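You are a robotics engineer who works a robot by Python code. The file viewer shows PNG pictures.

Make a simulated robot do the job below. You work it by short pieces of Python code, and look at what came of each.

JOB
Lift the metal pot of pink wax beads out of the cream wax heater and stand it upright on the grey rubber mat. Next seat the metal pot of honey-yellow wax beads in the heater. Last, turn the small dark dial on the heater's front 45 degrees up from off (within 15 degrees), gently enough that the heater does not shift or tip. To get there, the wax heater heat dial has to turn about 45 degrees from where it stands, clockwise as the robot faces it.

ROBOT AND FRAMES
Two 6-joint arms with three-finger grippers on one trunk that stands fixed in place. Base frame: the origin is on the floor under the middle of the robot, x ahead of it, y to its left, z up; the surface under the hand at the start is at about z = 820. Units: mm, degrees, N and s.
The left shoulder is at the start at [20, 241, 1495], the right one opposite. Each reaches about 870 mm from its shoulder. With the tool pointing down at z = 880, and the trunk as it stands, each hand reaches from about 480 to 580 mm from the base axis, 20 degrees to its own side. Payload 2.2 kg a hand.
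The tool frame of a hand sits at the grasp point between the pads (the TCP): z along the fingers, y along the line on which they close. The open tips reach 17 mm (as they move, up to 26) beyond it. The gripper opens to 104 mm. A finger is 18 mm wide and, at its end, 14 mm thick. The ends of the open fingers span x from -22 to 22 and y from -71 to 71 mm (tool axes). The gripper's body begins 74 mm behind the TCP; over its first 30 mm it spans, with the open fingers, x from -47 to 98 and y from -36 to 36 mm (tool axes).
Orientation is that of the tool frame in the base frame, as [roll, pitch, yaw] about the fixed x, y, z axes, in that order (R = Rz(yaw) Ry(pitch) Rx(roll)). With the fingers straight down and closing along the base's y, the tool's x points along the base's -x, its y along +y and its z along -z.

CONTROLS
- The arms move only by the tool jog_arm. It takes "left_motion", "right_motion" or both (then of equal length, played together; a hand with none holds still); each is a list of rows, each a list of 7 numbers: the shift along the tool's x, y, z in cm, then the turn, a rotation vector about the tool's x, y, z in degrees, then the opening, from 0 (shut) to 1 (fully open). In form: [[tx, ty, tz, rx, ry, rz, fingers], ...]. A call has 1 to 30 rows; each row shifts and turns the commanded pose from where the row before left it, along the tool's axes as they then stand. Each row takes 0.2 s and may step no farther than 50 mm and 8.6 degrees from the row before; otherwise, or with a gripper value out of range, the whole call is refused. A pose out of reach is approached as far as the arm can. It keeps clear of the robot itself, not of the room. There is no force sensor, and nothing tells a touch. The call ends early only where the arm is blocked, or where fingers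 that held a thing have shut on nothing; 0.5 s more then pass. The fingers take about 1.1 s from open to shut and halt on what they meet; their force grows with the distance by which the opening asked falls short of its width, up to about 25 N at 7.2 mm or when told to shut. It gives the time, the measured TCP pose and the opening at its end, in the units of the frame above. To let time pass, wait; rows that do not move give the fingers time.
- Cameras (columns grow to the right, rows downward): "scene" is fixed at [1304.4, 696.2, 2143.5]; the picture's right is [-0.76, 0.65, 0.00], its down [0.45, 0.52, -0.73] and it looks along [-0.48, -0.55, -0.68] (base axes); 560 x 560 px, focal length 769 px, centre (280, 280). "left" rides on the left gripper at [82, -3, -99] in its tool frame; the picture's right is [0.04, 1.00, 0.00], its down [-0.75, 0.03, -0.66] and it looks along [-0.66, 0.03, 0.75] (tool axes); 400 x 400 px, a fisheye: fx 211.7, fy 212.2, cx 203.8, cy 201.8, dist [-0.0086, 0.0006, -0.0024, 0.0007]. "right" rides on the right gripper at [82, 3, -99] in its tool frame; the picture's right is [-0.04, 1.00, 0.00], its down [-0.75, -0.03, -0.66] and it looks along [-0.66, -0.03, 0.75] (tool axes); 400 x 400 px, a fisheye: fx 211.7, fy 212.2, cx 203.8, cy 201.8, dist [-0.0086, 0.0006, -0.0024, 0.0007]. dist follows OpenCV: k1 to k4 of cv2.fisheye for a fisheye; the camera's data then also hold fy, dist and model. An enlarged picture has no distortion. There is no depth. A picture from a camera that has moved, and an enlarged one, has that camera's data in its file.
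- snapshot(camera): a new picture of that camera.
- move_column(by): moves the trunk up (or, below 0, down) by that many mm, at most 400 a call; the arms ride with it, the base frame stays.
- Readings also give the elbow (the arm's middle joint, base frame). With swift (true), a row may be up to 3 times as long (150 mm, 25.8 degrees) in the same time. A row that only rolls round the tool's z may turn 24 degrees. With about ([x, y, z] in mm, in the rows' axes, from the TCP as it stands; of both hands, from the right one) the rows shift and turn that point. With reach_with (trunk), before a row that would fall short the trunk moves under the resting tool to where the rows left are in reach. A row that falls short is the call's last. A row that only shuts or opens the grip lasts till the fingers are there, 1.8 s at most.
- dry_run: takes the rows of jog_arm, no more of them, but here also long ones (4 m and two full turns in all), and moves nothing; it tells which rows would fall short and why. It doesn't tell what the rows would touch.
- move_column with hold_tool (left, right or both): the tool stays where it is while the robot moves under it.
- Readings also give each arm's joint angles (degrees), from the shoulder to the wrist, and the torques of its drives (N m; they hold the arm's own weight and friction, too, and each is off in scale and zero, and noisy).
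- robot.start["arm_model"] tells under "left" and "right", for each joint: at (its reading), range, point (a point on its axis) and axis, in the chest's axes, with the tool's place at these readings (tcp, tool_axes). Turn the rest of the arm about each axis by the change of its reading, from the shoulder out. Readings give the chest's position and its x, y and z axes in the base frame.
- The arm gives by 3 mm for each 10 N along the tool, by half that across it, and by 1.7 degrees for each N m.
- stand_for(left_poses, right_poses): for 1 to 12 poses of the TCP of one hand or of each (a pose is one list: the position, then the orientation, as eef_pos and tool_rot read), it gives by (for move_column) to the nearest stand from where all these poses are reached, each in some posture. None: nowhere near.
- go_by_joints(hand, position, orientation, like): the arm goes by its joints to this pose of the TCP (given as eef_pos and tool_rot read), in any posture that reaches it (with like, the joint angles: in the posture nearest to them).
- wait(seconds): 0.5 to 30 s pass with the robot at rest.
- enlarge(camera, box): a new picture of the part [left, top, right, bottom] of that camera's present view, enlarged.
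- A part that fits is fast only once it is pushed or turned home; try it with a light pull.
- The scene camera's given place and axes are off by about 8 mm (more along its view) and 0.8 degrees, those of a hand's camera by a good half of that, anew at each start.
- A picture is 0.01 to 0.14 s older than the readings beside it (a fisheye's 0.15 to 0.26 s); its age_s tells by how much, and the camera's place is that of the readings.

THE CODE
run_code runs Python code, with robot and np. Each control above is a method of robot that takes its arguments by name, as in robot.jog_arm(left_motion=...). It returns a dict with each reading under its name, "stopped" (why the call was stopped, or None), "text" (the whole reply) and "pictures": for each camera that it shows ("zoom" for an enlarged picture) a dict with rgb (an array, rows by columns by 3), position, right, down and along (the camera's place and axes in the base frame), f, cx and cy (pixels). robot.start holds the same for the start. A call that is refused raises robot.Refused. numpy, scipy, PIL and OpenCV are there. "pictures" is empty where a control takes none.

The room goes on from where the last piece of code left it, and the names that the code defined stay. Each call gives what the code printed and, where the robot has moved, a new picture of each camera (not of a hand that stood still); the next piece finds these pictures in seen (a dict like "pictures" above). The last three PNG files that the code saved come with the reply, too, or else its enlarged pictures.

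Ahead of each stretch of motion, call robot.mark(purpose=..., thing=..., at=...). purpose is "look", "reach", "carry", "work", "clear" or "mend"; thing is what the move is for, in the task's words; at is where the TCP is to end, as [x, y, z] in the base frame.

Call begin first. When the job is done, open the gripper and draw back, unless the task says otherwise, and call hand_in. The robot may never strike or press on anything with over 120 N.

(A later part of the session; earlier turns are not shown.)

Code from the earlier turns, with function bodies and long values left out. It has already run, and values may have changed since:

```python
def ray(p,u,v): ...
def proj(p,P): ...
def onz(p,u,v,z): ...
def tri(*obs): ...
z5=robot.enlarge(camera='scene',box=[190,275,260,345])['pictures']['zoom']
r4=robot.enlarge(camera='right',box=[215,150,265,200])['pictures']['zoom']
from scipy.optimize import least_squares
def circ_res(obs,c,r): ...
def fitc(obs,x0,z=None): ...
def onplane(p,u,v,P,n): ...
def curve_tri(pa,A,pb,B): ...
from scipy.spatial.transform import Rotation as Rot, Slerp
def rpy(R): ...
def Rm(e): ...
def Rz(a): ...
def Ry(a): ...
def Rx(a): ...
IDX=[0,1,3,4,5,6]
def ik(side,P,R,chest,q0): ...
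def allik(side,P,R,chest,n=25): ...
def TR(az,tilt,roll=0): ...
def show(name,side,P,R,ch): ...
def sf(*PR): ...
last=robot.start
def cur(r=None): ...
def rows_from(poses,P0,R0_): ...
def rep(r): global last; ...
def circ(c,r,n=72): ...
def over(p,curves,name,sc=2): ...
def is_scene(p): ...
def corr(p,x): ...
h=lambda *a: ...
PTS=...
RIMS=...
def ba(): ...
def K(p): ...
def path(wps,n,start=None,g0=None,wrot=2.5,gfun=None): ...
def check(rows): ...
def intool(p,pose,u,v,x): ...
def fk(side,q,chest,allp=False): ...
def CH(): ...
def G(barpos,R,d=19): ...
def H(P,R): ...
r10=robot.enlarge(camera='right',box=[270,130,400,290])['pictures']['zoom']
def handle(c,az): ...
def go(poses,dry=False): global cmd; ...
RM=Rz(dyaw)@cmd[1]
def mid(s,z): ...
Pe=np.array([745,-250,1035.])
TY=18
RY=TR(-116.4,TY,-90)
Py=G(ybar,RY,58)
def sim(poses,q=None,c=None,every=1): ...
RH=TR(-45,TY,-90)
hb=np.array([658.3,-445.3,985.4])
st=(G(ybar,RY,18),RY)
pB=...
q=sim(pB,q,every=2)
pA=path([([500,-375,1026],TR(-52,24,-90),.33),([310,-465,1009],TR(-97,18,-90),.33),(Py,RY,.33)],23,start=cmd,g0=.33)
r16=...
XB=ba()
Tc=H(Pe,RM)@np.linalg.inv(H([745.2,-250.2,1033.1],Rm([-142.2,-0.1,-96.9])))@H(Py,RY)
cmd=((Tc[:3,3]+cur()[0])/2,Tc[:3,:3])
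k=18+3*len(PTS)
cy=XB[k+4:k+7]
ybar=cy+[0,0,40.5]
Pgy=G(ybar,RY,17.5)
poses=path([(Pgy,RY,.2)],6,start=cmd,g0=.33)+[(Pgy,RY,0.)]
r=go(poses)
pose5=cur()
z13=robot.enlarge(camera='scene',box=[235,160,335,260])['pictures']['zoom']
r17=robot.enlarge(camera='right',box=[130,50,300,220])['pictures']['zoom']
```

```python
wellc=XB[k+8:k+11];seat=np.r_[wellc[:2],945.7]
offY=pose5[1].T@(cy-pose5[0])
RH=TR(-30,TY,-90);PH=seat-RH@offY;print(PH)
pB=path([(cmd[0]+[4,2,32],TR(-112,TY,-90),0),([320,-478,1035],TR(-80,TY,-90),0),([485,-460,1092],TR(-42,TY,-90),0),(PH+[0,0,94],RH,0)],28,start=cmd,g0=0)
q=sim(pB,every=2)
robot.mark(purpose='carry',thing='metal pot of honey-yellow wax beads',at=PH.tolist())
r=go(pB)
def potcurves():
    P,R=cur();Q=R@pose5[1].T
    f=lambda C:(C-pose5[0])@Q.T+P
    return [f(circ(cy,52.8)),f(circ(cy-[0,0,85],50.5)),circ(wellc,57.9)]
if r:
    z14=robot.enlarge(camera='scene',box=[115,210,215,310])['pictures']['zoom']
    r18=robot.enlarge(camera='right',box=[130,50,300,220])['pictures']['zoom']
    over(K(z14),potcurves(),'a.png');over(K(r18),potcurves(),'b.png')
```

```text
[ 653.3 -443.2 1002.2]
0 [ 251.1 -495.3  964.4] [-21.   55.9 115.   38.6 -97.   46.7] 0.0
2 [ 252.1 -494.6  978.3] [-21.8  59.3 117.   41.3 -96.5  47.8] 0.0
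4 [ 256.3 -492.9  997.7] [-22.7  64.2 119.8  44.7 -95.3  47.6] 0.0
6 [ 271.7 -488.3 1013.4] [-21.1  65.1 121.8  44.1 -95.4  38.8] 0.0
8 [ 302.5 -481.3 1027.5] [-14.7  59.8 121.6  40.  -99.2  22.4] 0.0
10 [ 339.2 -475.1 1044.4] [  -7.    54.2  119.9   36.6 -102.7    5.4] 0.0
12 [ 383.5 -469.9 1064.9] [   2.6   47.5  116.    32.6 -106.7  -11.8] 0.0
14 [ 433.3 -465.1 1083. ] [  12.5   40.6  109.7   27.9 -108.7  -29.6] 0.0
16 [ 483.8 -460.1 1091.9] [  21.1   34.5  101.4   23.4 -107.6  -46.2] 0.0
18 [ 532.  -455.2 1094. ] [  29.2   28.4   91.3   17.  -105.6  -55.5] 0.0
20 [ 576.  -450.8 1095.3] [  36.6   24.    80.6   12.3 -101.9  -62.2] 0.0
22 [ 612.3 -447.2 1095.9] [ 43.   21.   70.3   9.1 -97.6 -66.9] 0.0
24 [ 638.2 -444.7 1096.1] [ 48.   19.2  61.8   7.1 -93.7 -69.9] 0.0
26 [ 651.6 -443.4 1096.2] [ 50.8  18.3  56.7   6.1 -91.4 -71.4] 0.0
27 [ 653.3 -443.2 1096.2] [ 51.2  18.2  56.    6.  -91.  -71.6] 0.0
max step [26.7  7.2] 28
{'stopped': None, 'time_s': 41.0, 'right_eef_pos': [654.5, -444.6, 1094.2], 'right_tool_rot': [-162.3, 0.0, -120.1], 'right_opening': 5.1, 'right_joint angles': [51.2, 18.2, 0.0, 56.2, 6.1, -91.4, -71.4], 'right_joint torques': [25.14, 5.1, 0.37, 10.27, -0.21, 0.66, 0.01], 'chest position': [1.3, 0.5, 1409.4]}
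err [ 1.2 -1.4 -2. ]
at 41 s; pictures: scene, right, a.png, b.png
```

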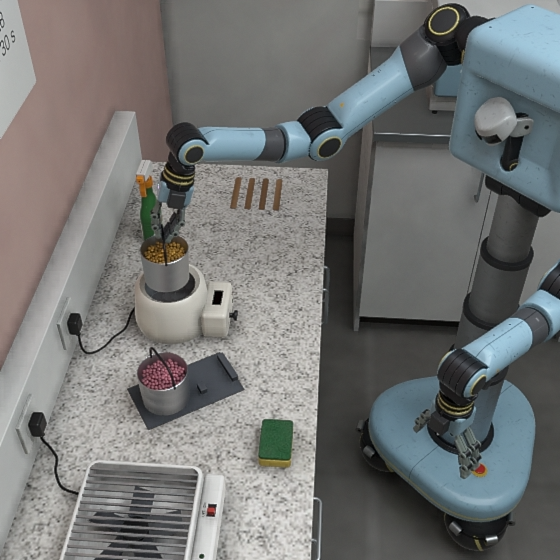

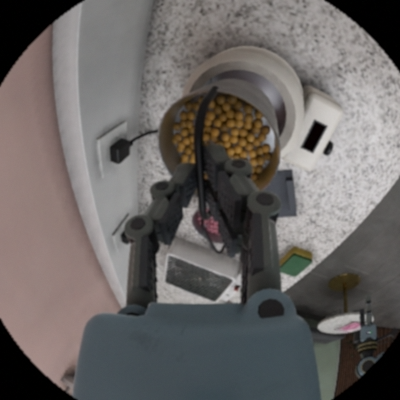

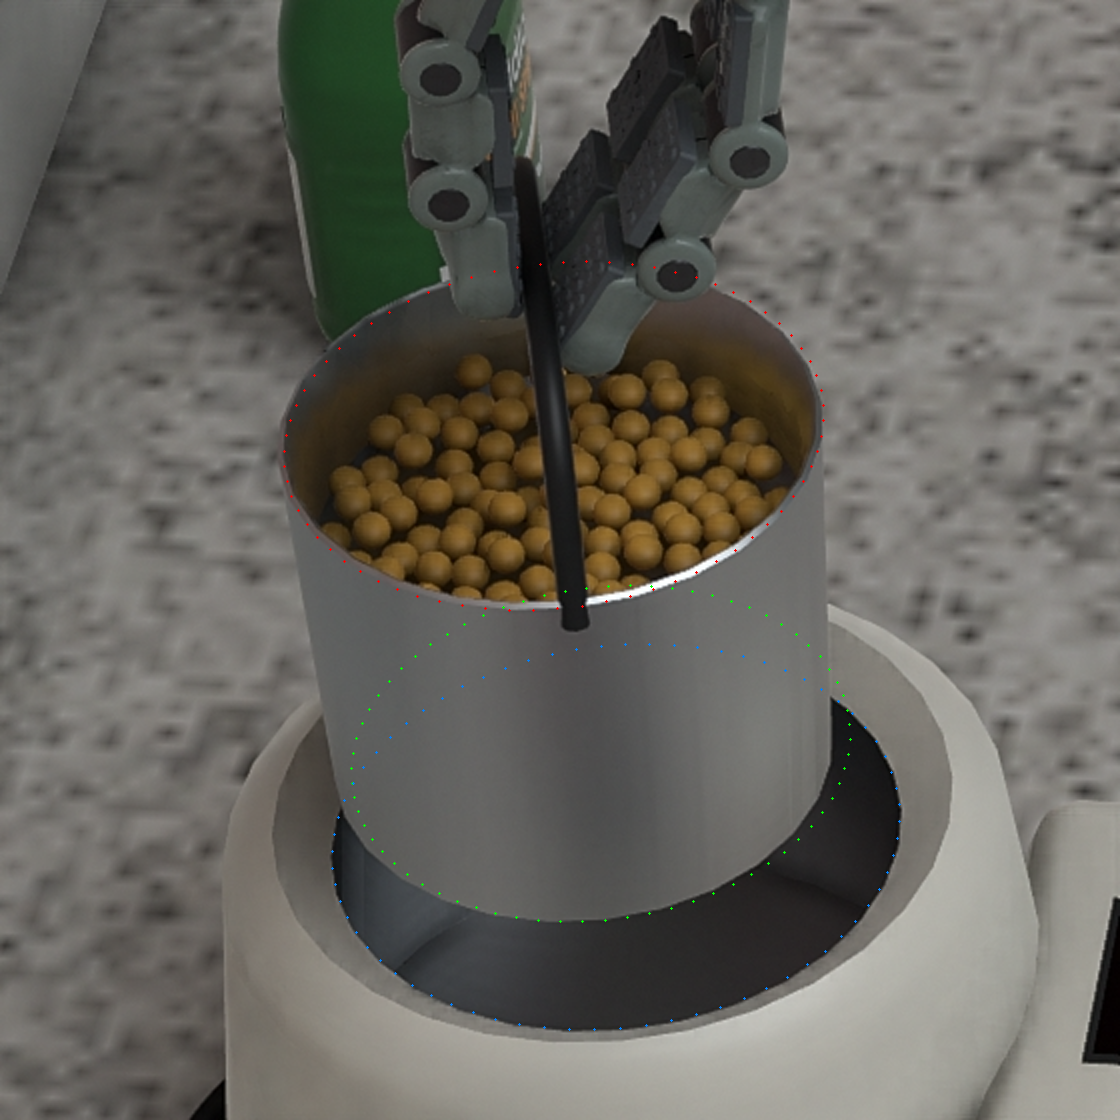

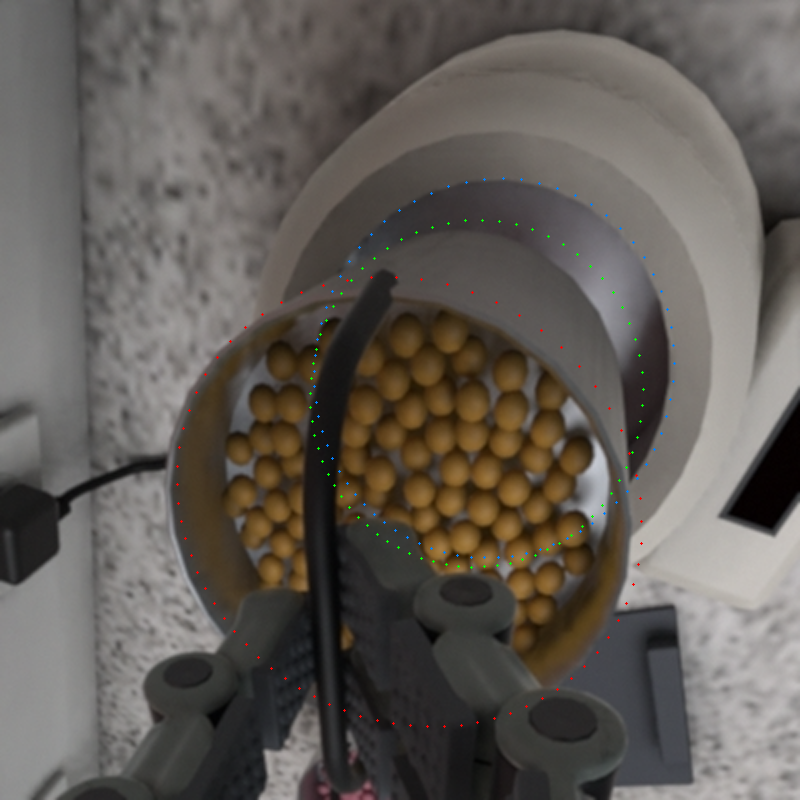

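```python
def circ3_res(p,pts,c,n,r):
    return [np.linalg.norm(onplane(K(p),u,v,c,n)-c)-r for u,v in pts]
rimS=[h(*a) for a in [(279,455),(295,398),(340,342),(410,293),(760,310),(808,362),(822,415),(808,475),(765,530),(690,576),(620,599),(520,609),(420,595),(345,560),(296,513)]]
rimR=[h(*a) for a in [(167,490),(178,420),(215,358),(270,315),(330,296),(430,299),(490,320),(550,362),(600,425),(627,495),(628,570),(605,635),(180,565),(220,635)]]
baseS=[h(*a) for a in [(346,818),(380,860),(440,897),(510,917),(580,921),(660,908),(740,877),(800,825),(829,770)]]
baseR=[h(*a) for a in [(420,234),(470,230),(520,241),(565,270),(598,312)]]
def res(x):
    c=x[:3];n=np.r_[x[3:5],1];n/=np.linalg.norm(n)
    return np.r_[circ3_res(z14,rimS,c,n,52.9),circ3_res(r18,rimR,c,n,52.9),circ3_res(z14,baseS,c-x[6]*n,n,x[5]),circ3_res(r18,baseR,c-x[6]*n,n,x[5]),(x[6]-85)/3]
s=least_squares(res,[658,-445,1038,0,0,50,85]);x=s.x;n=np.r_[x[3:5],1];n/=np.linalg.norm(n)
print(x[:3],np.degrees(x[3:5]),x[5:],np.std(s.fun),'base',x[:3]-x[6]*n,'well',wellc)
potc,potn=x[:3],n
```

```text
[ 660.8 -445.2 1039.9] [-1.   0.8] [50.1 85.2] 0.46229945149334856 base [ 662.2 -446.4  954.7] well [ 658.  -445.4  930.3]
at 41 s; pictures: none, as the robot has not moved
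```

```python
Q=Rot.from_rotvec(np.cross(potn,[0,0,1])).as_matrix()
def at(z): return np.r_[wellc[:2],z]+Q@(cmd[0]-potc)
R2_=Q@cmd[1];Pend=at(944.8)
robot.mark(purpose='carry',thing='metal pot of honey-yellow wax beads',at=Pend.tolist())
r=go(path([(at(1026),R2_,0),(at(1000),R2_,0),(Pend,R2_,0)],13,start=cmd,g0=0))
z15=robot.enlarge(camera='scene',box=[125,235,245,355])['pictures']['zoom']
r19=robot.enlarge(camera='right',box=[130,40,330,240])['pictures']['zoom']
cv=[circ(seat,53),circ(wellc,57.9),XB[18:30].reshape(-1,3)]
over(K(z15),cv,'a.png');over(K(r19),cv,'b.png')
```

```text
max step [11.5  0.6] 13
{'stopped': None, 'time_s': 43.7, 'right_eef_pos': [653.1, -445.6, 1001.8], 'right_tool_rot': [-163.1, -0.1, -120.2], 'right_opening': 5.1, 'right_joint angles': [49.2, 16.9, 0.0, 43.3, 5.7, -77.2, -71.6], 'right_joint torques': [22.34, 4.61, 0.19, 8.65, -0.17, 0.5, 0.07], 'chest position': [1.2, 0.6, 1409.5]}
err [ 1.6 -1.5  0.6]
at 44 s; pictures: scene, right, a.png, b.png
```

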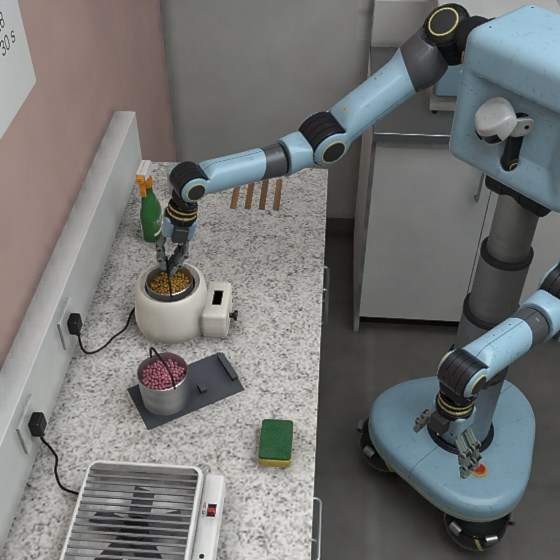

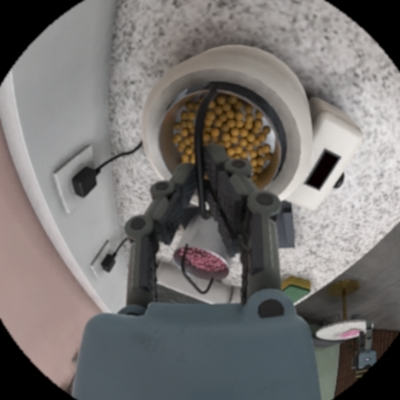

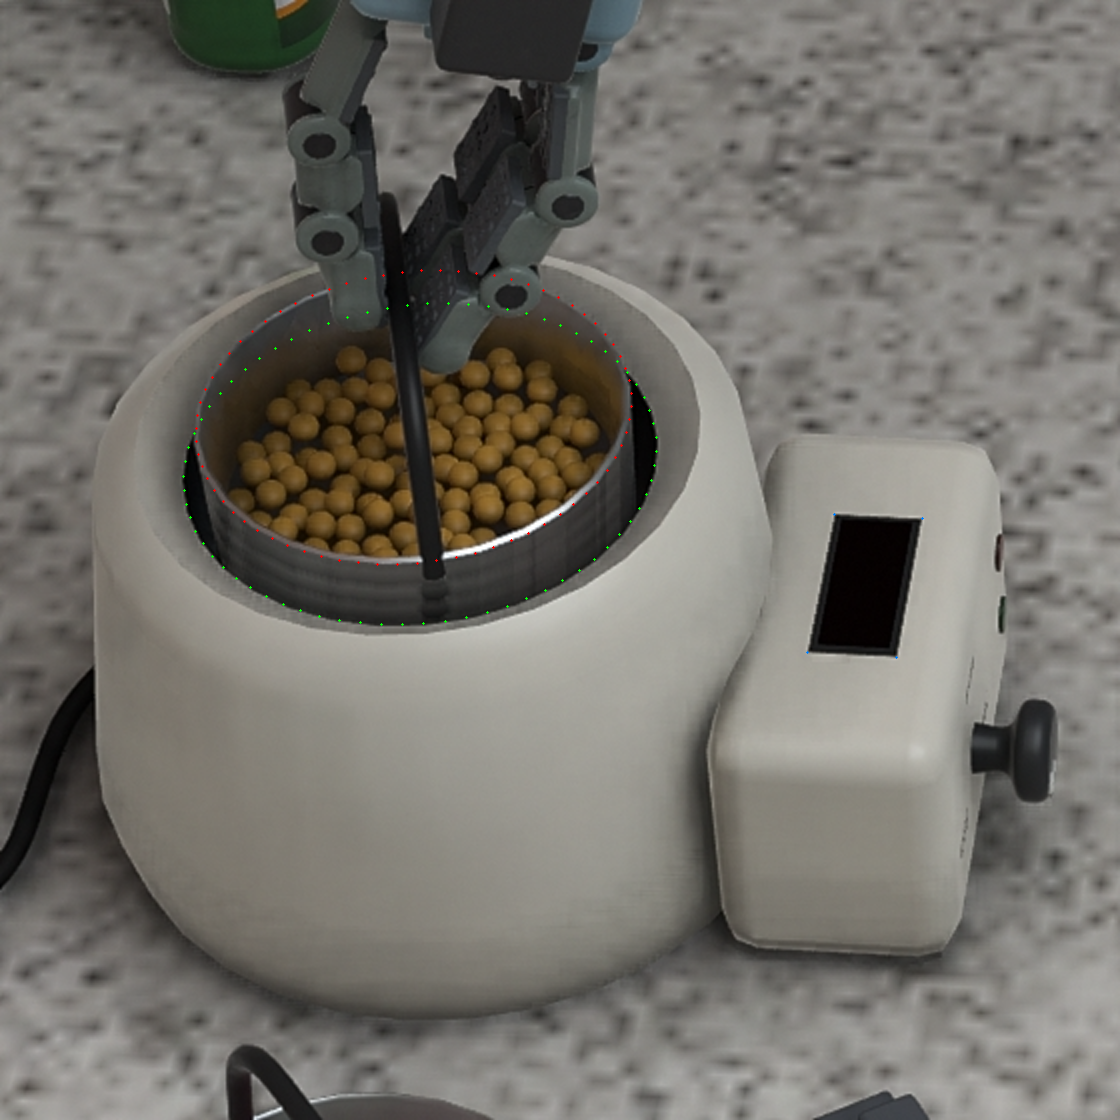

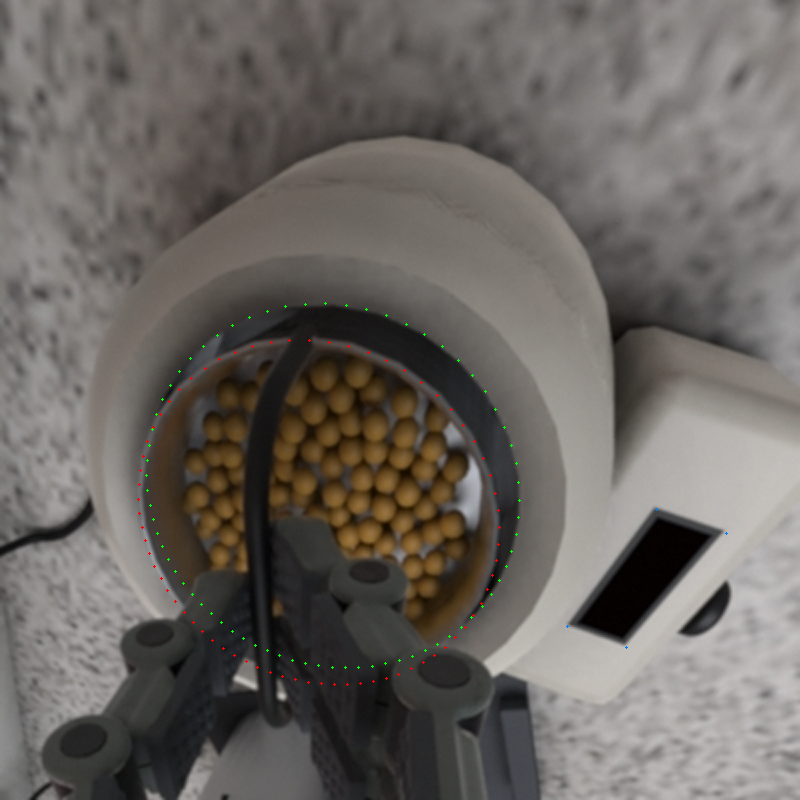

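```python
ax=np.array([1,-1,0])/np.sqrt(2);lat=np.array([1,1,0])/np.sqrt(2)
kn,e=tri((K(z5),368,323.5),(K(r4),237,215),(K(r10),*h(662,290)));print('knob',kn,e)
root,e=tri((K(z5),314,321),(K(r4),203,243));print('root',root,e,'stand-off',(root-kn)@ax,(XB[18+24:18+27]-kn)@ax)
def RD(phi,al=17): return Rot.from_rotvec(ax*np.radians(phi)).as_matrix()@TR(-45,90-al,180)
Rs=RD(-22.5);Ppre=G(kn,Rs,54)
sl=Slerp([0,1],Rot.from_matrix([cmd[1],Rs]))
pC=[(cmd[0],cmd[1],.36)]+path([(cmd[0]-32*cmd[1][:,2],cmd[1],.4),([570,-355,1010],sl(.42).as_matrix(),.4),([522,-290,925],sl(.85).as_matrix(),.4),(Ppre,Rs,.4)],26,start=cmd,g0=.36)
q=sim(pC,every=3)
sim([(G(kn,RD(p),21),RD(p),0) for p in (-22.5,0,22.5,30)],q)
import itertools
HP=np.array([p for p in itertools.product((-22,22),(-35,-21,21,35),(26,))]+[p for p in itertools.product((-22,22),(-46,46),(0,-32))]+[p for p in itertools.product((-47,98),(-36,36),(-74,-120))],float)
def clr(P,R):
    W=P+HP@R.T;d=W-wellc;rr=np.hypot(d[:,0],d[:,1])
    dh=np.hypot(np.maximum(rr-92,0),np.maximum(W[:,2]-946,0)).min()
    hd=np.min(np.linalg.norm(W[:,None]-handle(seat,60)[None],axis=2))
    db=np.linalg.norm(np.c_[np.maximum(-(W-root)@ax,0),np.maximum(abs(d@lat)-60,0),np.maximum(W[:,2]-895,0)],axis=1).min()
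    return np.array([dh,hd,db,W[:,2].min()-820])
for P,R,g in pC[::2]+[(G(kn,RD(p),21),RD(p),0) for p in (-22.5,0,22.5)]: print(P,clr(P,R))
go(pC,dry=True)
```

```text
knob [ 564.1 -325.3  857.7] [0.2, 0.2, 0.0]
root [ 575.3 -336.   857.8] [0.2, 0.2] stand-off 15.474397640269093 15.444539578256922
0 [ 651.5 -444.1 1001.2] [ 49.4  16.9  42.7   6.1 -76.9 -71.9] 0.0
3 [ 648.3 -442.7 1018.6] [ 48.3  17.3  47.7   6.5 -80.9 -71.5] 0.0
6 [ 635.7 -433.4 1031.3] [ 44.8  16.   56.6   2.1 -86.3 -74. ] 0.0
9 [ 606.9 -401.5 1025. ] [ 37.    9.7  69.2 -13.2 -90.6 -83.4] 0.0
12 [ 572.1 -357.7 1011.2] [ 27.6  -0.2  78.9 -34.4 -88.5 -97. ] 0.0
15 [ 542.9 -321.2  982.7] [  18.2   -9.3   80.8  -55.7  -77.3 -106.9] 0.0
18 [ 523.8 -294.7  940.7] [  11.6  -13.7   74.5  -74.8  -64.8 -107.2] 0.0
21 [ 524.1 -286.6  903.6] [  11.4  -13.2   63.1  -89.   -58.4 -101.4] 0.0
24 [ 530.2 -284.5  877.6] [ 14.2 -12.   51.8 -98.  -56.8 -94.6] 0.0
26 [ 531.9 -284.5  872.2] [ 15.  -11.7  49.  -99.9 -56.7 -93. ] 0.0
0 [ 551.6 -309.4  863.3] [ 20.4  -8.7  40.1 -99.7 -55.8 -88.4] 0.0
1 [ 549.9 -311.1  863.8] [ 14.4  -7.4  50.5 -97.4 -47.2 -71.4] 0.0
2 [ 548.2 -312.7  863.3] [  10.8   -5.7   54.8 -100.7  -40.2  -47. ] 0.0
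3 [ 547.7 -313.2  863. ] [  10.    -5.1   55.2 -103.4  -38.4  -37. ] 0.0
[ 651.5 -444.1 1001.2] [ 20.2  21.7  71.2 146.2]
[ 650.1 -443.6 1008.8] [ 27.7  20.4  78.7 153.7]
[ 645.6 -441.  1029.1] [ 48.   28.3  99.  174. ]
[ 635.7 -433.4 1031.3] [ 48.2  25.5  99.2 174.2]
[ 618.2 -414.8 1028. ] [ 42.1  27.1  93.1 168.1]
[ 594.8 -386.6 1021.1] [ 38.5  48.5  84.5 159.5]
[ 572.1 -357.7 1011.2] [ 41.2  74.2  75.2 150.1]
[ 552.6 -333.3  994.9] [ 49.8 100.3  67.3 136.6]
[ 534.4 -310.3  969. ] [ 57.5 128.3  49.7 115.7]
[ 523.8 -294.7  940.7] [ 74.7 148.8  48.1  85.2]
[ 522.5 -288.3  915.5] [ 83.6 158.8  41.5  57.8]
[ 526.2 -285.4  892.9] [ 83.2 165.4  36.9  33.9]
[ 530.2 -284.5  877.6] [ 81.  168.9  36.4  17.9]
[ 531.9 -284.5  872.2] [ 79.7 169.8  35.8  12.4]
[ 551.6 -309.4  863.3] [ 48.2 145.2   4.3   3.5]
[ 549.9 -311.1  863.8] [ 48.1 141.1   4.3  15.2]
[ 548.2 -312.7  863.3] [ 48.3 136.4   4.3   3.5]
max step [19.9  7.3] 27
right hand would fall short: row 16, 17, 18, 19, 20, 21, 22, 23, 24, 25, 26 (row 16: the arm would meet the robot's body; short by 5.0 mm and 2.0 degrees; no clear posture reaches the last pose from here; it does with the tool turned by [7.0, 1.0, 13.0] degrees about the base axes; with reach_with the robot looks for a place from which the rows are in reach)
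at 44 s; pictures: scene
```

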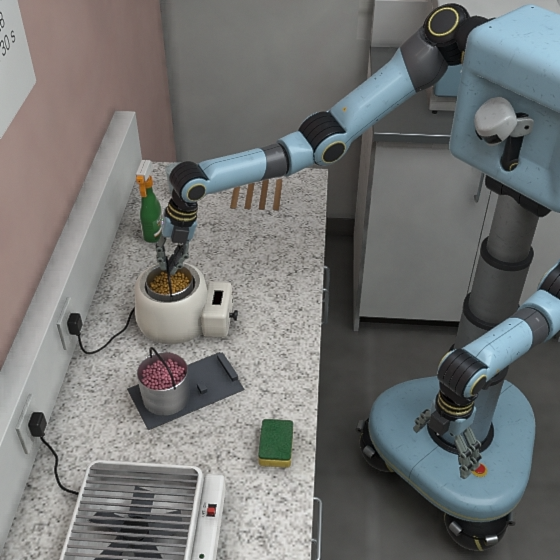

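```python
def mk(phi,al,back,up):
    Rs=RD(phi,al);Pgd=G(kn,Rs,21.5);Ppre=Pgd-back*ax+[0,0,up]
    sl=Slerp([0,1],Rot.from_matrix([cmd[1],Rs]))
    return [(cmd[0],cmd[1],.36)]+path([(cmd[0]-32*cmd[1][:,2],cmd[1],.4),([575,-385,1012],sl(.38).as_matrix(),.4),([535,-322,935],sl(.8).as_matrix(),.4),(Ppre,Rs,.4)],25,start=cmd,g0=.36),[(G(kn,RD(p,al),21.5),RD(p,al),.4) for p in (phi,phi+25,phi+50)]
for a in ((-22.5,20,18,10),(-18,21,16,10),(-12,22,16,8)):
    p1,p2=mk(*a);print(a);go(p1+p2,dry=True);sim(p1+p2,every=5)
```

```text
(-22.5, 20, 18, 10)
max step [20.6 25. ] 29
right hand would fall short: row 18, 19, 20, 21, 22, 23, 24, 25, 26, 27, 28 (row 18: the arm would meet the robot's body; short by 12.0 mm and 5.0 degrees; another posture of the arm reaches the last pose; with reach_with the robot looks for a place from which the rows are in reach)
0 [ 651.5 -444.1 1001.2] [ 49.4  16.9  42.7   6.1 -76.9 -71.9] 0.0
5 [ 641.  -438.1 1031.8] [ 46.4  17.1  53.7   5.3 -85.  -72.1] 0.0
10 [ 586.5 -396.7 1017.9] [ 32.2   7.5  74.8 -20.  -90.9 -90.5] 0.0
15 [ 542.4 -343.3  968.6] [  17.6   -6.3   79.1  -53.9  -75.1 -109.2] 0.0
20 [ 535.6 -307.3  904.2] [  13.6  -10.8   63.   -81.6  -58.9 -105.2] 0.0
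25 [ 539.1 -296.2  874.5] [ 15.9 -10.6  50.6 -93.8 -56.1 -97.9] 0.0
28 [ 547.4 -313.4  864.2] [  8.7  -4.8  59.3 -95.2 -36.  -47.5] 0.0
(-18, 21, 16, 10)
max step [18.9 25. ] 29
right hand would fall short: row 18, 19, 20, 21, 22, 23, 24, 25, 26, 27, 28 (row 18: the arm would meet the robot's body; short by 6.0 mm and 2.0 degrees; another posture of the arm reaches the last pose; with reach_with the robot looks for a place from which the rows are in reach)
0 [ 651.5 -444.1 1001.2] [ 49.4  16.9  42.7   6.1 -76.9 -71.9] 0.0
5 [ 641.3 -438.3 1031.8] [ 46.4  17.2  53.6   5.5 -84.9 -71.9] 0.0
10 [ 586.8 -396.9 1018. ] [ 31.8   8.   75.6 -18.7 -90.5 -89.5] 0.0
15 [ 542.5 -343.2  968.8] [  17.    -5.8   80.7  -51.6  -74.6 -107.9] 0.0
20 [ 536.  -308.2  904.7] [  12.7  -10.4   65.4  -78.7  -57.6 -104.1] 0.0
25 [ 540.3 -298.1  875. ] [ 14.8 -10.2  53.5 -90.9 -54.2 -96.7] 0.0
28 [ 547.  -313.9  864.2] [  7.8  -4.1  60.6 -94.9 -33.8 -43.3] 0.0
(-12, 22, 16, 8)
max step [18.7 25. ] 29
right hand would fall short: row 19, 20, 21, 22, 23, 24, 25, 26, 27 (row 19: the arm would meet the robot's body; short by 11.0 mm and 4.0 degrees; another posture of the arm reaches the last pose; with reach_with the robot looks for a place from which the rows are in reach)
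0 [ 651.5 -444.1 1001.2] [ 49.4  16.9  42.7   6.1 -76.9 -71.9] 0.0
5 [ 641.5 -438.4 1031.8] [ 46.4  17.2  53.6   5.7 -84.8 -71.8] 0.0
10 [ 586.7 -396.9 1017.9] [ 31.    8.4  76.8 -17.3 -89.9 -88.3] 0.0
15 [ 542.4 -342.7  968.4] [  15.9   -5.3   82.7  -49.1  -73.4 -106. ] 0.0
20 [ 535.8 -308.3  903.6] [  11.4   -9.9   68.   -75.6  -55.6 -101.8] 0.0
25 [ 539.9 -298.7  873.5] [ 13.3  -9.8  56.6 -88.  -51.7 -94. ] 0.0
28 [ 546.5 -314.7  864. ] [  6.9  -3.3  61.5 -96.4 -31.1 -35.9] 0.0
at 44 s; pictures: scene
```

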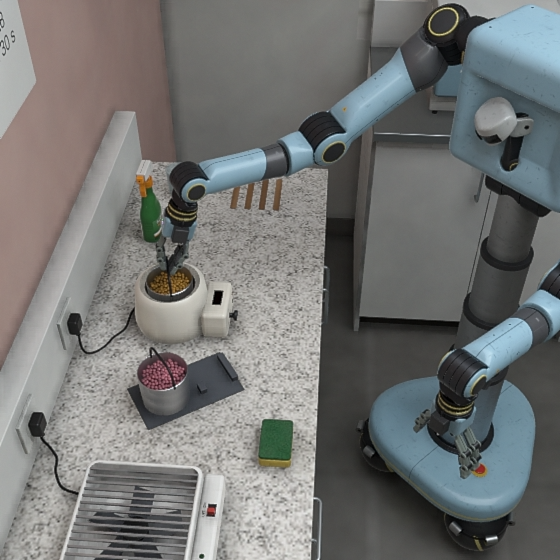

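```python
HP=np.array([(x,y,26.5) for x in(-22,22) for y in (13,24)]+[(x,y,26.5) for x in(-9,9) for y in (-13,-24)]+[(x,y,z) for x in(-22,22) for y,z in ((38,0),(42,-30))]+[(x,-y,z) for x in(-9,9) for y,z in ((38,0),(42,-30))]+list(itertools.product((-47,98),(-18,18),(-80,-120)))+list(itertools.product((-27,27),(-36,36),(-74,-120))),float)
def turn(R,phi): return Rot.from_rotvec(ax*np.radians(phi)).as_matrix()@R
Rk=TR(-44,90-18.5,180-22)
Rpre=TR(-37,90-21,180-22);Ppre=G(kn,Rpre,47)+[0,0,3]
sl=Slerp([0,1],Rot.from_matrix([cmd[1],Rpre]))
pC=[(cmd[0],cmd[1],.36)]+path([(cmd[0]-32*cmd[1][:,2],cmd[1],.4),([572,-388,1012],sl(.38).as_matrix(),.4),([528,-328,935],sl(.8).as_matrix(),.4),(Ppre,Rpre,.4)],23,start=cmd,g0=.36)
p2=[(G(kn,turn(Rk,p),22),turn(Rk,p),.4) for p in (0,15,30,45,52)]
go(pC+p2,dry=True);sim(pC+p2,every=2)
for P,R,g in pC[::2]+p2: print(P,clr(P,R))
```

```text
max step [26.6 15. ] 29
every row is in reach
0 [ 651.5 -444.1 1001.2] [ 49.4  16.9  42.7   6.1 -76.9 -71.9] 0.0
2 [ 649.8 -443.3 1011. ] [ 48.7  17.2  45.6   6.3 -79.2 -71.7] 0.0
4 [ 643.8 -439.9 1031.8] [ 47.1  17.6  52.2   6.8 -84.2 -71. ] 0.0
6 [ 628.6 -430.5 1030.2] [ 42.   15.5  61.2   0.2 -86.9 -77.2] 0.0
8 [ 602.  -412.5 1023.9] [ 34.1  11.9  73.1  -9.6 -88.8 -86.5] 0.0
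10 [ 574.2 -390.2 1013.3] [ 25.7   6.7  82.9 -21.9 -86.4 -98.5] 0.0
12 [ 553.  -368.8  994.7] [  17.8    1.1   87.9  -34.4  -78.2 -110. ] 0.0
14 [ 535.2 -347.6  965.9] [  10.4   -3.6   88.3  -46.2  -65.9 -117.9] 0.0
16 [ 528.  -329.   936.6] [   5.9   -6.2   84.4  -57.5  -53.8 -121. ] 0.0
18 [ 528.1 -314.5  910.8] [   4.5   -7.1   78.5  -68.1  -45.4 -119.3] 0.0
20 [ 528.5 -304.6  890.1] [   4.3   -7.3   72.9  -77.7  -40.2 -115.4] 0.0
22 [ 529.  -299.5  878.9] [   4.5   -7.2   69.6  -83.5  -38.  -112.4] 0.0
24 [ 549.1 -310.8  864.6] [ 13.2  -7.2  53.6 -94.  -45.5 -97.3] 0.0
26 [ 546.7 -313.2  863.5] [   8.8   -4.6   57.6 -101.4  -36.1  -61.3] 0.0
28 [ 545.3 -314.6  861.7] [   8.1   -3.    54.4 -117.1  -34.3  -24.3] 0.0
[ 651.5 -444.1 1001.2] [ 22.8  15.3  73.8 148.8]
[ 649.8 -443.3 1011. ] [ 32.6  12.5  83.6 158.6]
[ 643.8 -439.9 1031.8] [ 53.4  24.7 104.4 179.4]
[ 628.6 -430.5 1030.2] [ 48.8  25.8  99.8 174.8]
[ 602.  -412.5 1023.9] [ 39.6  39.5  90.6 165.6]
[ 574.2 -390.2 1013.3] [ 33.6  66.9  78.6 153.6]
[ 553.  -368.8  994.7] [ 32.4  93.8  61.2 136.2]
[ 535.2 -347.6  965.9] [ 36.3 121.9  39.2 110.8]
[ 528.  -329.   936.6] [ 49.4 139.   27.7  85.4]
[ 528.1 -314.5  910.8] [ 56.8 148.2  24.8  62.7]
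[ 528.5 -304.6  890.1] [ 62.2 154.2  21.6  44.6]
[ 529.  -299.5  878.9] [ 65.5 157.7  21.7  33.3]
[ 549.1 -310.8  864.6] [ 45.6 143.3   1.6  19.8]
[ 547.8 -312.   864.3] [ 45.5 145.5   1.6  16.8]
[ 546.7 -313.2  863.5] [ 45.6 148.4   1.6  11.8]
[ 545.7 -314.2  862.3] [ 45.8 149.7   1.6   7.4]
[ 545.3 -314.6  861.7] [ 45.9 148.9   1.6   3.8]
at 44 s; pictures: scene
```

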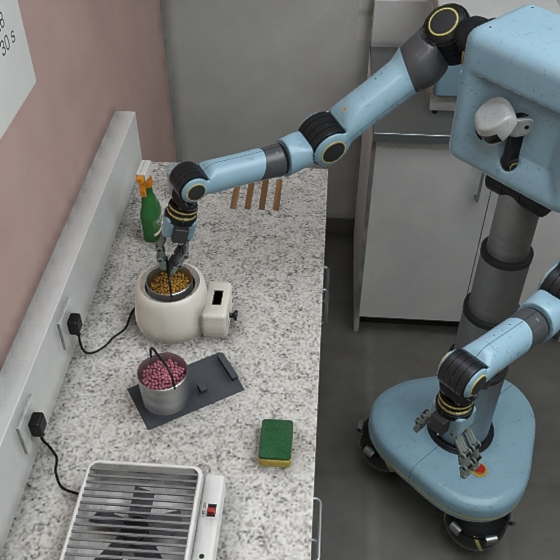

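```python
Pup=cmd[0]-34*cmd[1][:,2]
robot.mark(purpose='clear',thing='metal pot of honey-yellow wax beads',at=Pup.tolist())
r=go([(cmd[0],cmd[1],.4)]+path([(Pup,cmd[1],.4)],4,start=cmd,g0=.4))
robot.mark(purpose='reach',thing='wax heater heat dial',at=G(kn,Rk,22).tolist())
r=go(path([([572,-388,1014],sl(.38).as_matrix(),.4),([528,-328,935],sl(.8).as_matrix(),.4),(Ppre,Rpre,.4)],21,start=cmd,g0=.4))
def kcirc(c,r): a=np.linspace(0,2*np.pi,37);return c+np.outer(r*np.cos(a),lat)+np.outer(r*np.sin(a),[0,0,1])
if r:
    z16=robot.enlarge(camera='scene',box=[185,265,280,360])['pictures']['zoom']
    r20=robot.enlarge(camera='right',box=[140,80,270,210])['pictures']['zoom']
    cv=[kcirc(kn,13),XB[18:30].reshape(-1,3),XB[42:48].reshape(-1,3)]
    over(K(z16),cv,'a.png');over(K(r20),cv,'b.png')
```

```text
max step [12.  0.] 5
{'stopped': None, 'time_s': 45.7, 'right_eef_pos': [644.5, -439.6, 1032.9], 'right_tool_rot': [-163.2, 0.1, -120.1], 'right_opening': 41.8, 'right_joint angles': [46.9, 17.5, 0.0, 53.0, 6.7, -85.0, -70.7], 'right_joint torques': [21.58, 5.1, 0.01, 8.51, 0.05, 0.35, 0.06], 'chest position': [0.9, 0.8, 1409.4]}
err [ 1.6 -0.3 -0.9]
max step [20.9  8.7] 21
Traceback (most recent call last):
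  File "code35", line 6, in <module>
    r=go(path([([572,-388,1014],sl(.38).as_matrix(),.4),([528,-328,935],sl(.8).as_matrix(),.4),(Ppre,Rpre,.4)],21,start=cmd,g0=.4))
  File "code21", line 11, in go
    r=robot.jog_arm(right_motion=rows);rep(r)
Refused: row 11 steps farther than a row can; nothing moved
at 46 s; pictures: scene, right
```

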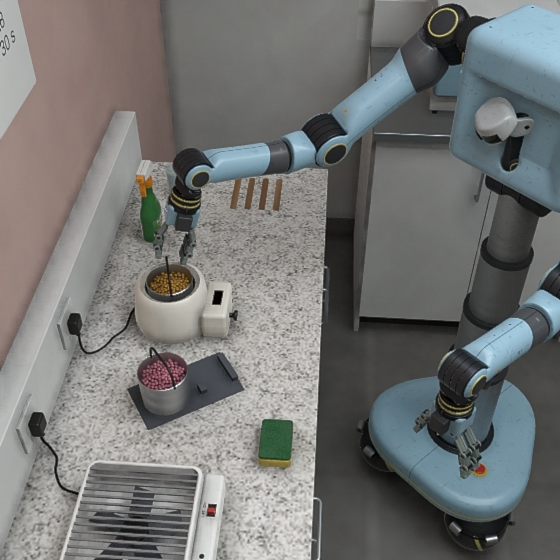

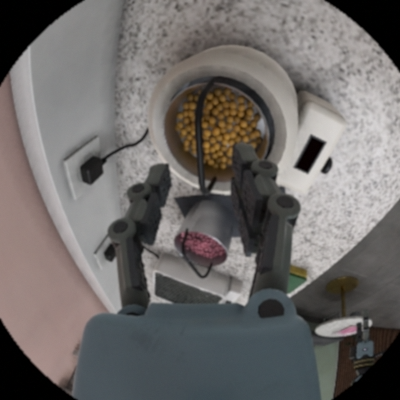

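```python
r=go(path([([572,-388,1014],sl(.38).as_matrix(),.4),([528,-328,935],sl(.8).as_matrix(),.4),(Ppre,Rpre,.4)],23,start=cmd,g0=.4))
def kcirc(c,r): a=np.linspace(0,2*np.pi,37);return c+np.outer(r*np.cos(a),lat)+np.outer(r*np.sin(a),[0,0,1])
if r:
    z16=robot.enlarge(camera='scene',box=[185,265,280,360])['pictures']['zoom']
    r20=robot.enlarge(camera='right',box=[140,80,270,210])['pictures']['zoom']
    cv=[kcirc(kn,13),XB[18:30].reshape(-1,3),XB[42:48].reshape(-1,3)]
    over(K(z16),cv,'a.png');over(K(r20),cv,'b.png')
```

```text
max step [19.1  7.9] 23
{'stopped': None, 'time_s': 50.4, 'right_eef_pos': [529.7, -298.3, 877.9], 'right_tool_rot': [135.6, -59.9, 11.4], 'right_opening': 41.8, 'right_joint angles': [4.4, -7.4, 0.0, 69.3, -84.3, -38.0, -112.2], 'right_joint torques': [12.59, -1.97, 0.49, 8.75, -0.94, 0.06, 0.0], 'chest position': [0.6, 0.8, 1409.4]}
err [0.6 0.5 0.4]
at 50 s; pictures: scene, right, a.png, b.png
```

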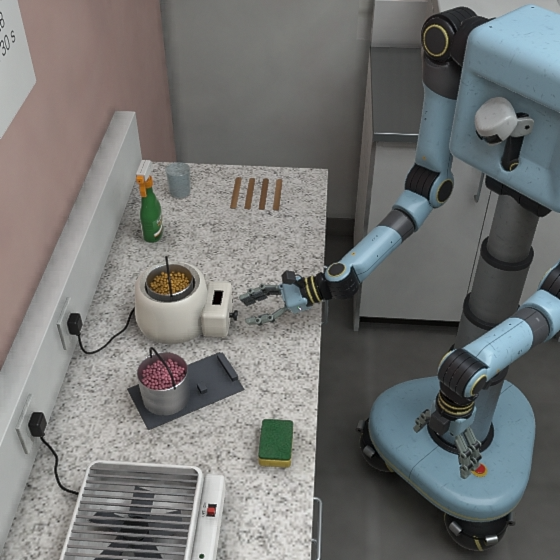

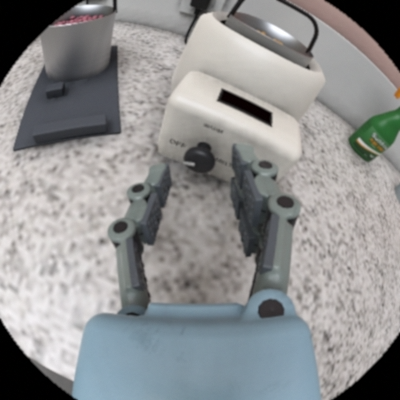

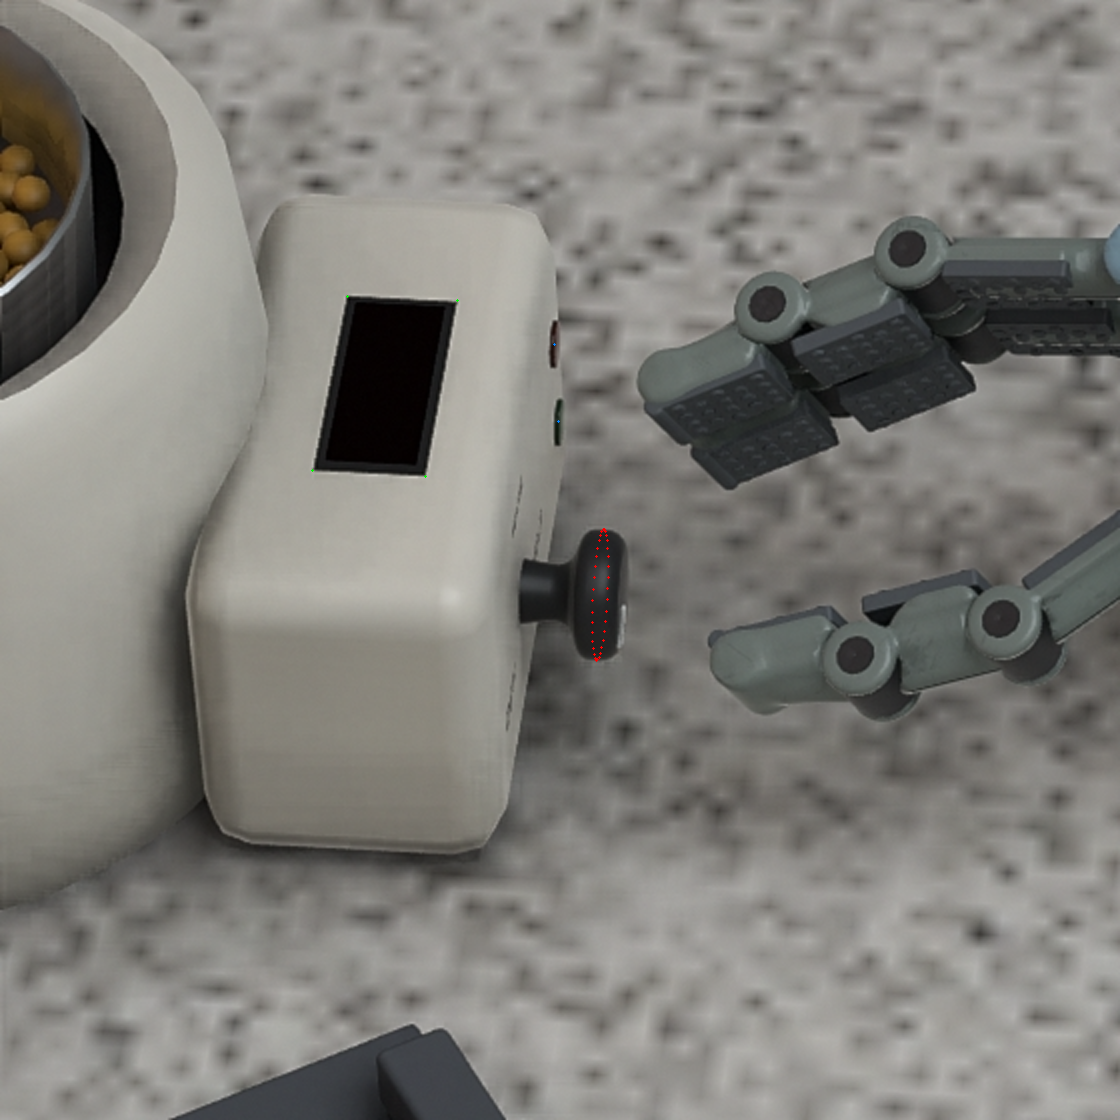

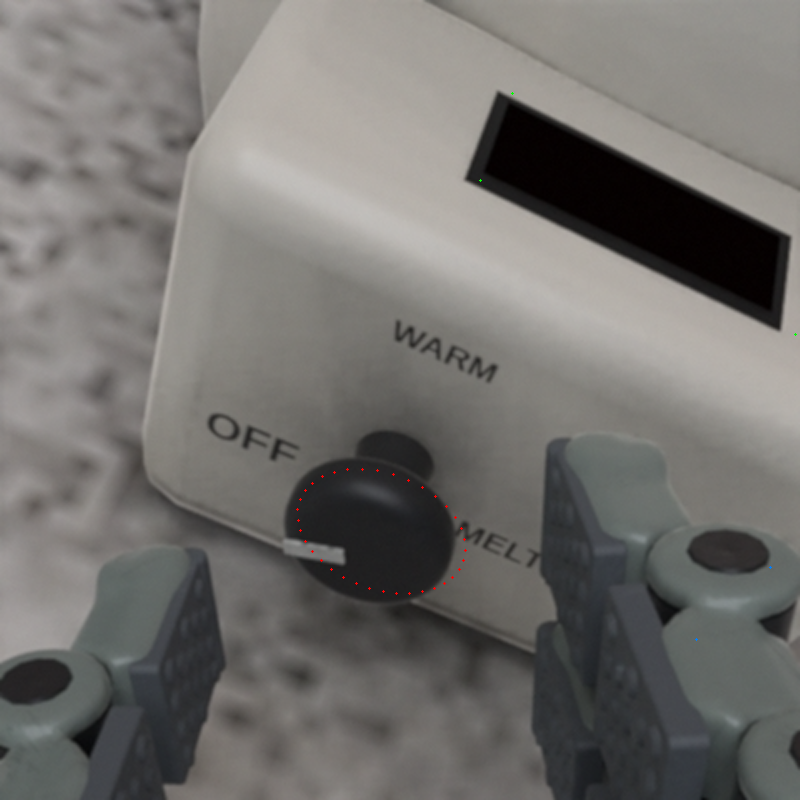

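```python
pose6=cur();P,R=pose6
j2s=intool(r20,pose6,*h(36,681),8.9);j2d=intool(r20,pose6,*h(727,551),21.9);print(j2s,j2d)
dd=[]
for j,uv in ((j2s,h(854,655)),(j2d,h(767,302))):
    X=P+R@j;o,d=ray(K(z16),*uv);e=(o+d*((X-o)@d))-X;dd.append(e);print('scene sees hand offset',e,'lat',e@lat,'ax',e@ax)
for i,uv in ((1,h(781,332)),(2,h(464,180)),(3,h(497,90)),(0,h(792,236))):
    X=XB[18+3*i:21+3*i];o,d=ray(K(r20),*uv);e=(o+d*((X-o)@d))-X;print('hand sees display offset',e,'lat',round(e@lat,1),'ax',round(e@ax,1))
o,d=ray(K(r20),*h(370,530));e=(o+d*((kn-o)@d))-kn;print('knob offset',e,e@lat,e@ax)
zz=dict(K(z16));zz['position']=zz['position']-np.mean(dd,0)
kn2,e=tri((zz,*h(600,594.5)),(K(r20),*h(370,530)));print('kn2',kn2,e,kn2-kn)
def pang(p,a,b,c):
    A=onplane(K(p),*a,c-5.5*ax,ax);B=onplane(K(p),*b,c-5.5*ax,ax);v=B-A
    return np.degrees(np.arctan2(-v@lat,v[2])),np.array([(A-c)@-lat,(A-c)[2]]),np.array([(B-c)@-lat,(B-c)[2]])
print('pointer',pang(r20,h(345,556),h(283,546),kn2))
```

```text
[  8.9 -37.1  -2.3] [21.9 36.3 -1.4]
scene sees hand offset [-1.8 -0.5  1.5] lat -1.6269228356838037 ax -0.9311592692111953
scene sees hand offset [-2.7  1.   0.9] lat -1.1948961562029636 ax -2.555203901889559
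hand sees display offset [ 1.4  1.2 -0.8] lat 1.8 ax 0.1
hand sees display offset [ 1.1  1.7 -0.8] lat 2.0 ax -0.5
hand sees display offset [ 1.4  1.7 -0.5] lat 2.2 ax -0.2
hand sees display offset [ 1.8  1.1 -0.3] lat 2.0 ax 0.4
knob offset [ 1.2  1.1 -0.1] 1.6796711897149252 0.06257137675066259
kn2 [ 566.3 -325.4  856.1] [0.3, 0.3] [ 2.2 -0.2 -1.5]
pointer (np.float64(-112.0098421963466), array([-2.2, -1.7]), array([-11.3,  -5.4]))
at 50 s; pictures: none, as the robot has not moved
```

```python
kn3=np.array([566.0,-324.9,856.6]);bias=np.array([.6,.5,.4])
Pk=G(kn3,Rk,22.5)-bias
robot.mark(purpose='reach',thing='wax heater heat dial',at=Pk.tolist())
r=go(path([(Pk,Rk,.32)],6,start=cmd,g0=.4,gfun=lambda i:.4 if i<4 else .32))
z17=robot.enlarge(camera='scene',box=[185,265,280,360])['pictures']['zoom']
r21=robot.enlarge(camera='right',box=[140,100,270,230])['pictures']['zoom']
P,R=cur();print('knob in tool',R.T@(kn3-P))
cv=[kcirc(kn3,13),XB[18:30].reshape(-1,3),np.array([P+R[:,2]*22.5])]
over(K(z17),cv,'a.png');over(K(r21),cv,'b.png')
```

```text
max step [7.  1.9] 6
{'stopped': None, 'time_s': 52.0, 'right_eef_pos': [550.2, -310.7, 862.9], 'right_tool_rot': [131.3, -61.7, 8.1], 'right_opening': 33.0, 'right_joint angles': [13.5, -7.2, 0.0, 52.8, -94.9, -45.7, -96.4], 'right_joint torques': [13.25, -2.16, -0.04, 8.56, -0.99, -0.52, -0.07], 'chest position': [1.0, 0.9, 1409.4]}
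err [ 0.1 -0.1 -0.4]
knob in tool [ 0.9 -0.5 22.1]
at 52 s; pictures: scene, right, a.png, b.png
```

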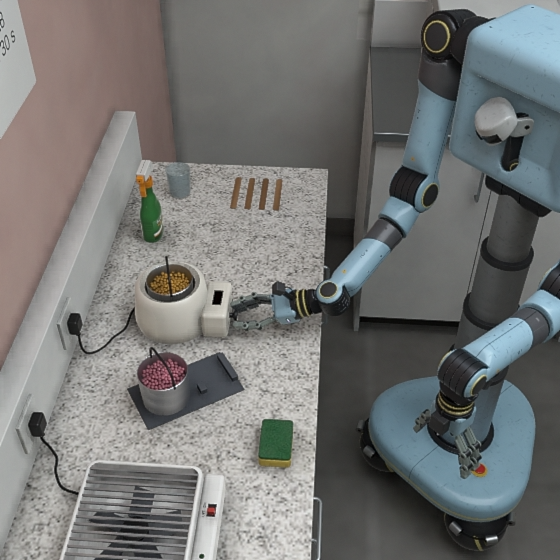

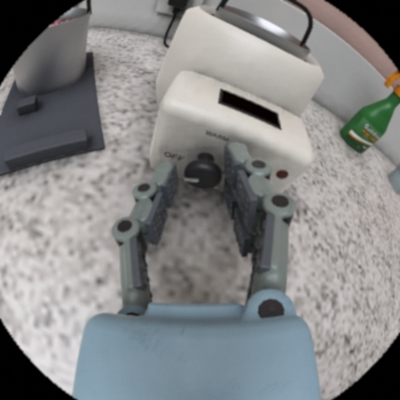

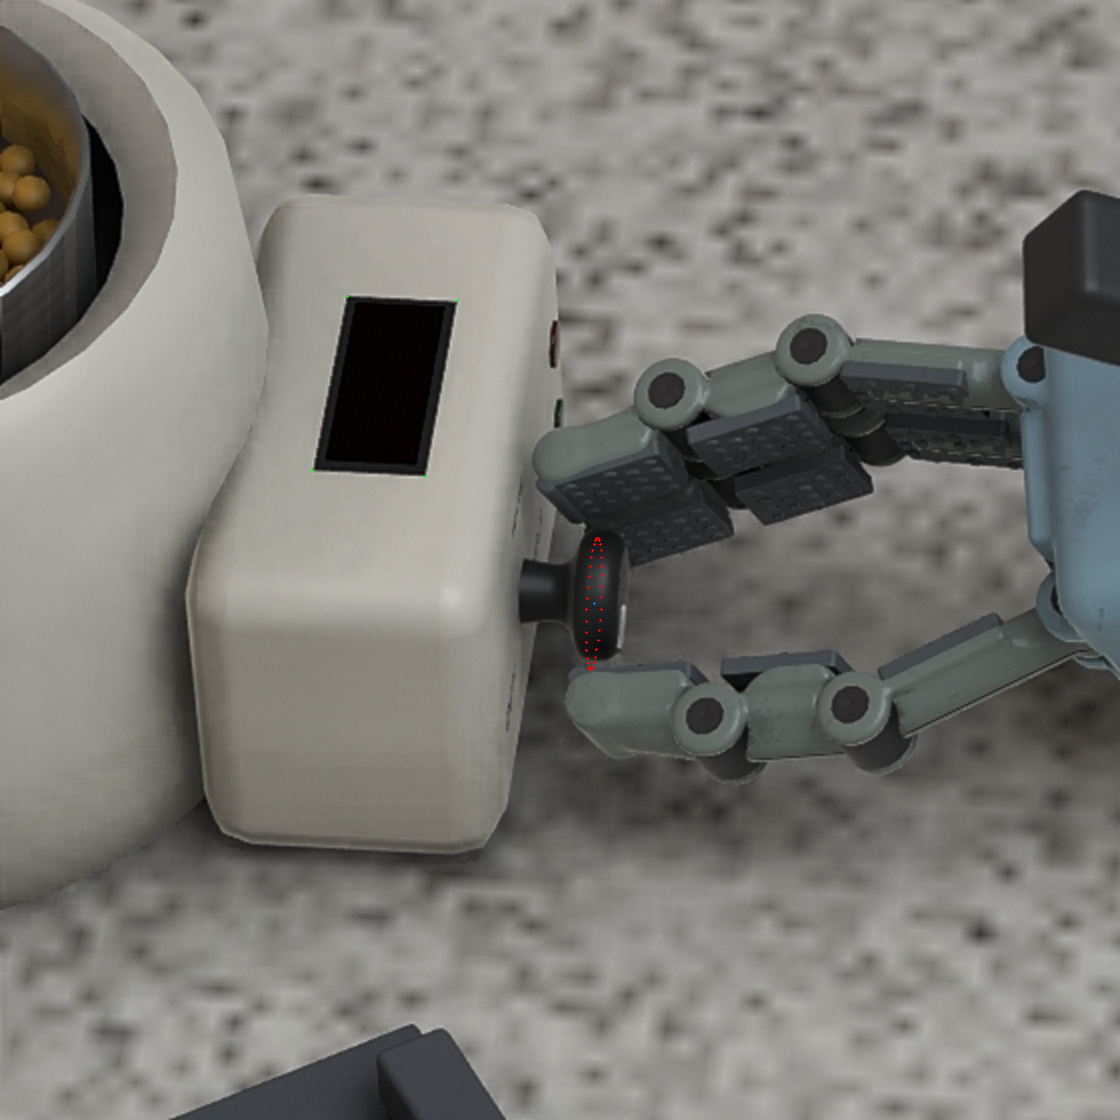

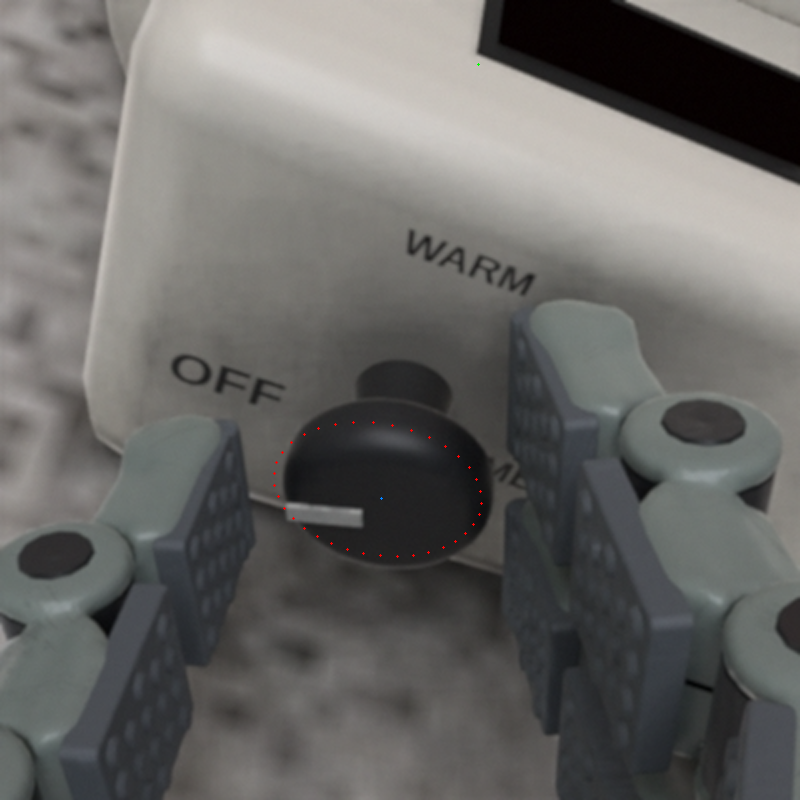

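```python
pose7=cur();P,R=pose7
j2s=intool(r21,pose7,*h(56,554),8.9);j2d=intool(r21,pose7,*h(703,421),21.9);print(j2s,j2d)
dd=[]
for j,uv in ((j2s,h(704,716)),(j2d,h(666,390))):
    X=P+R@j;o,d=ray(K(z17),*uv);e=(o+d*((X-o)@d))-X;dd.append(e);print('scene sees hand offset',e,'lat',e@lat,'ax',e@ax)
zz=dict(K(z17));zz['position']=zz['position']-np.mean(dd,0)
kn4,e=tri((zz,*h(600,594.5)),(K(r21),*h(388,484)));kt=R.T@(kn4-P);print('kn4',kn4,e,'tool',kt)
print('pointer',pang(r21,h(362,518),h(287,513),kn4))
print('knob in cmd frame',cmd[0]+cmd[1]@kt, 'earlier',Ppre+Rpre@(pose6[1].T@(kn2-pose6[0])))
print('rot err',Rot.from_matrix(R@cmd[1].T).as_rotvec(degrees=True))
```

```text
[  8.9 -34.    0.6] [21.9 33.1  2.2]
scene sees hand offset [-3.2  0.8  1.2] lat -1.6697475595413565 ax -2.798746075153317
scene sees hand offset [-3.5  2.8 -0.1] lat -0.503987878026256 ax -4.458284216371159
kn4 [ 566.9 -327.8  856. ] [0.1, 0.1] tool [ 0.6  0.9 24.8]
pointer (np.float64(-111.98391120459569), array([-2.3, -1.3]), array([-11.2,  -4.9]))
knob in cmd frame [ 566.8 -327.6  856.3] earlier [ 565.7 -325.9  855.7]
rot err [-0.2 -0.2 -0.2]
at 52 s; pictures: none, as the robot has not moved
```

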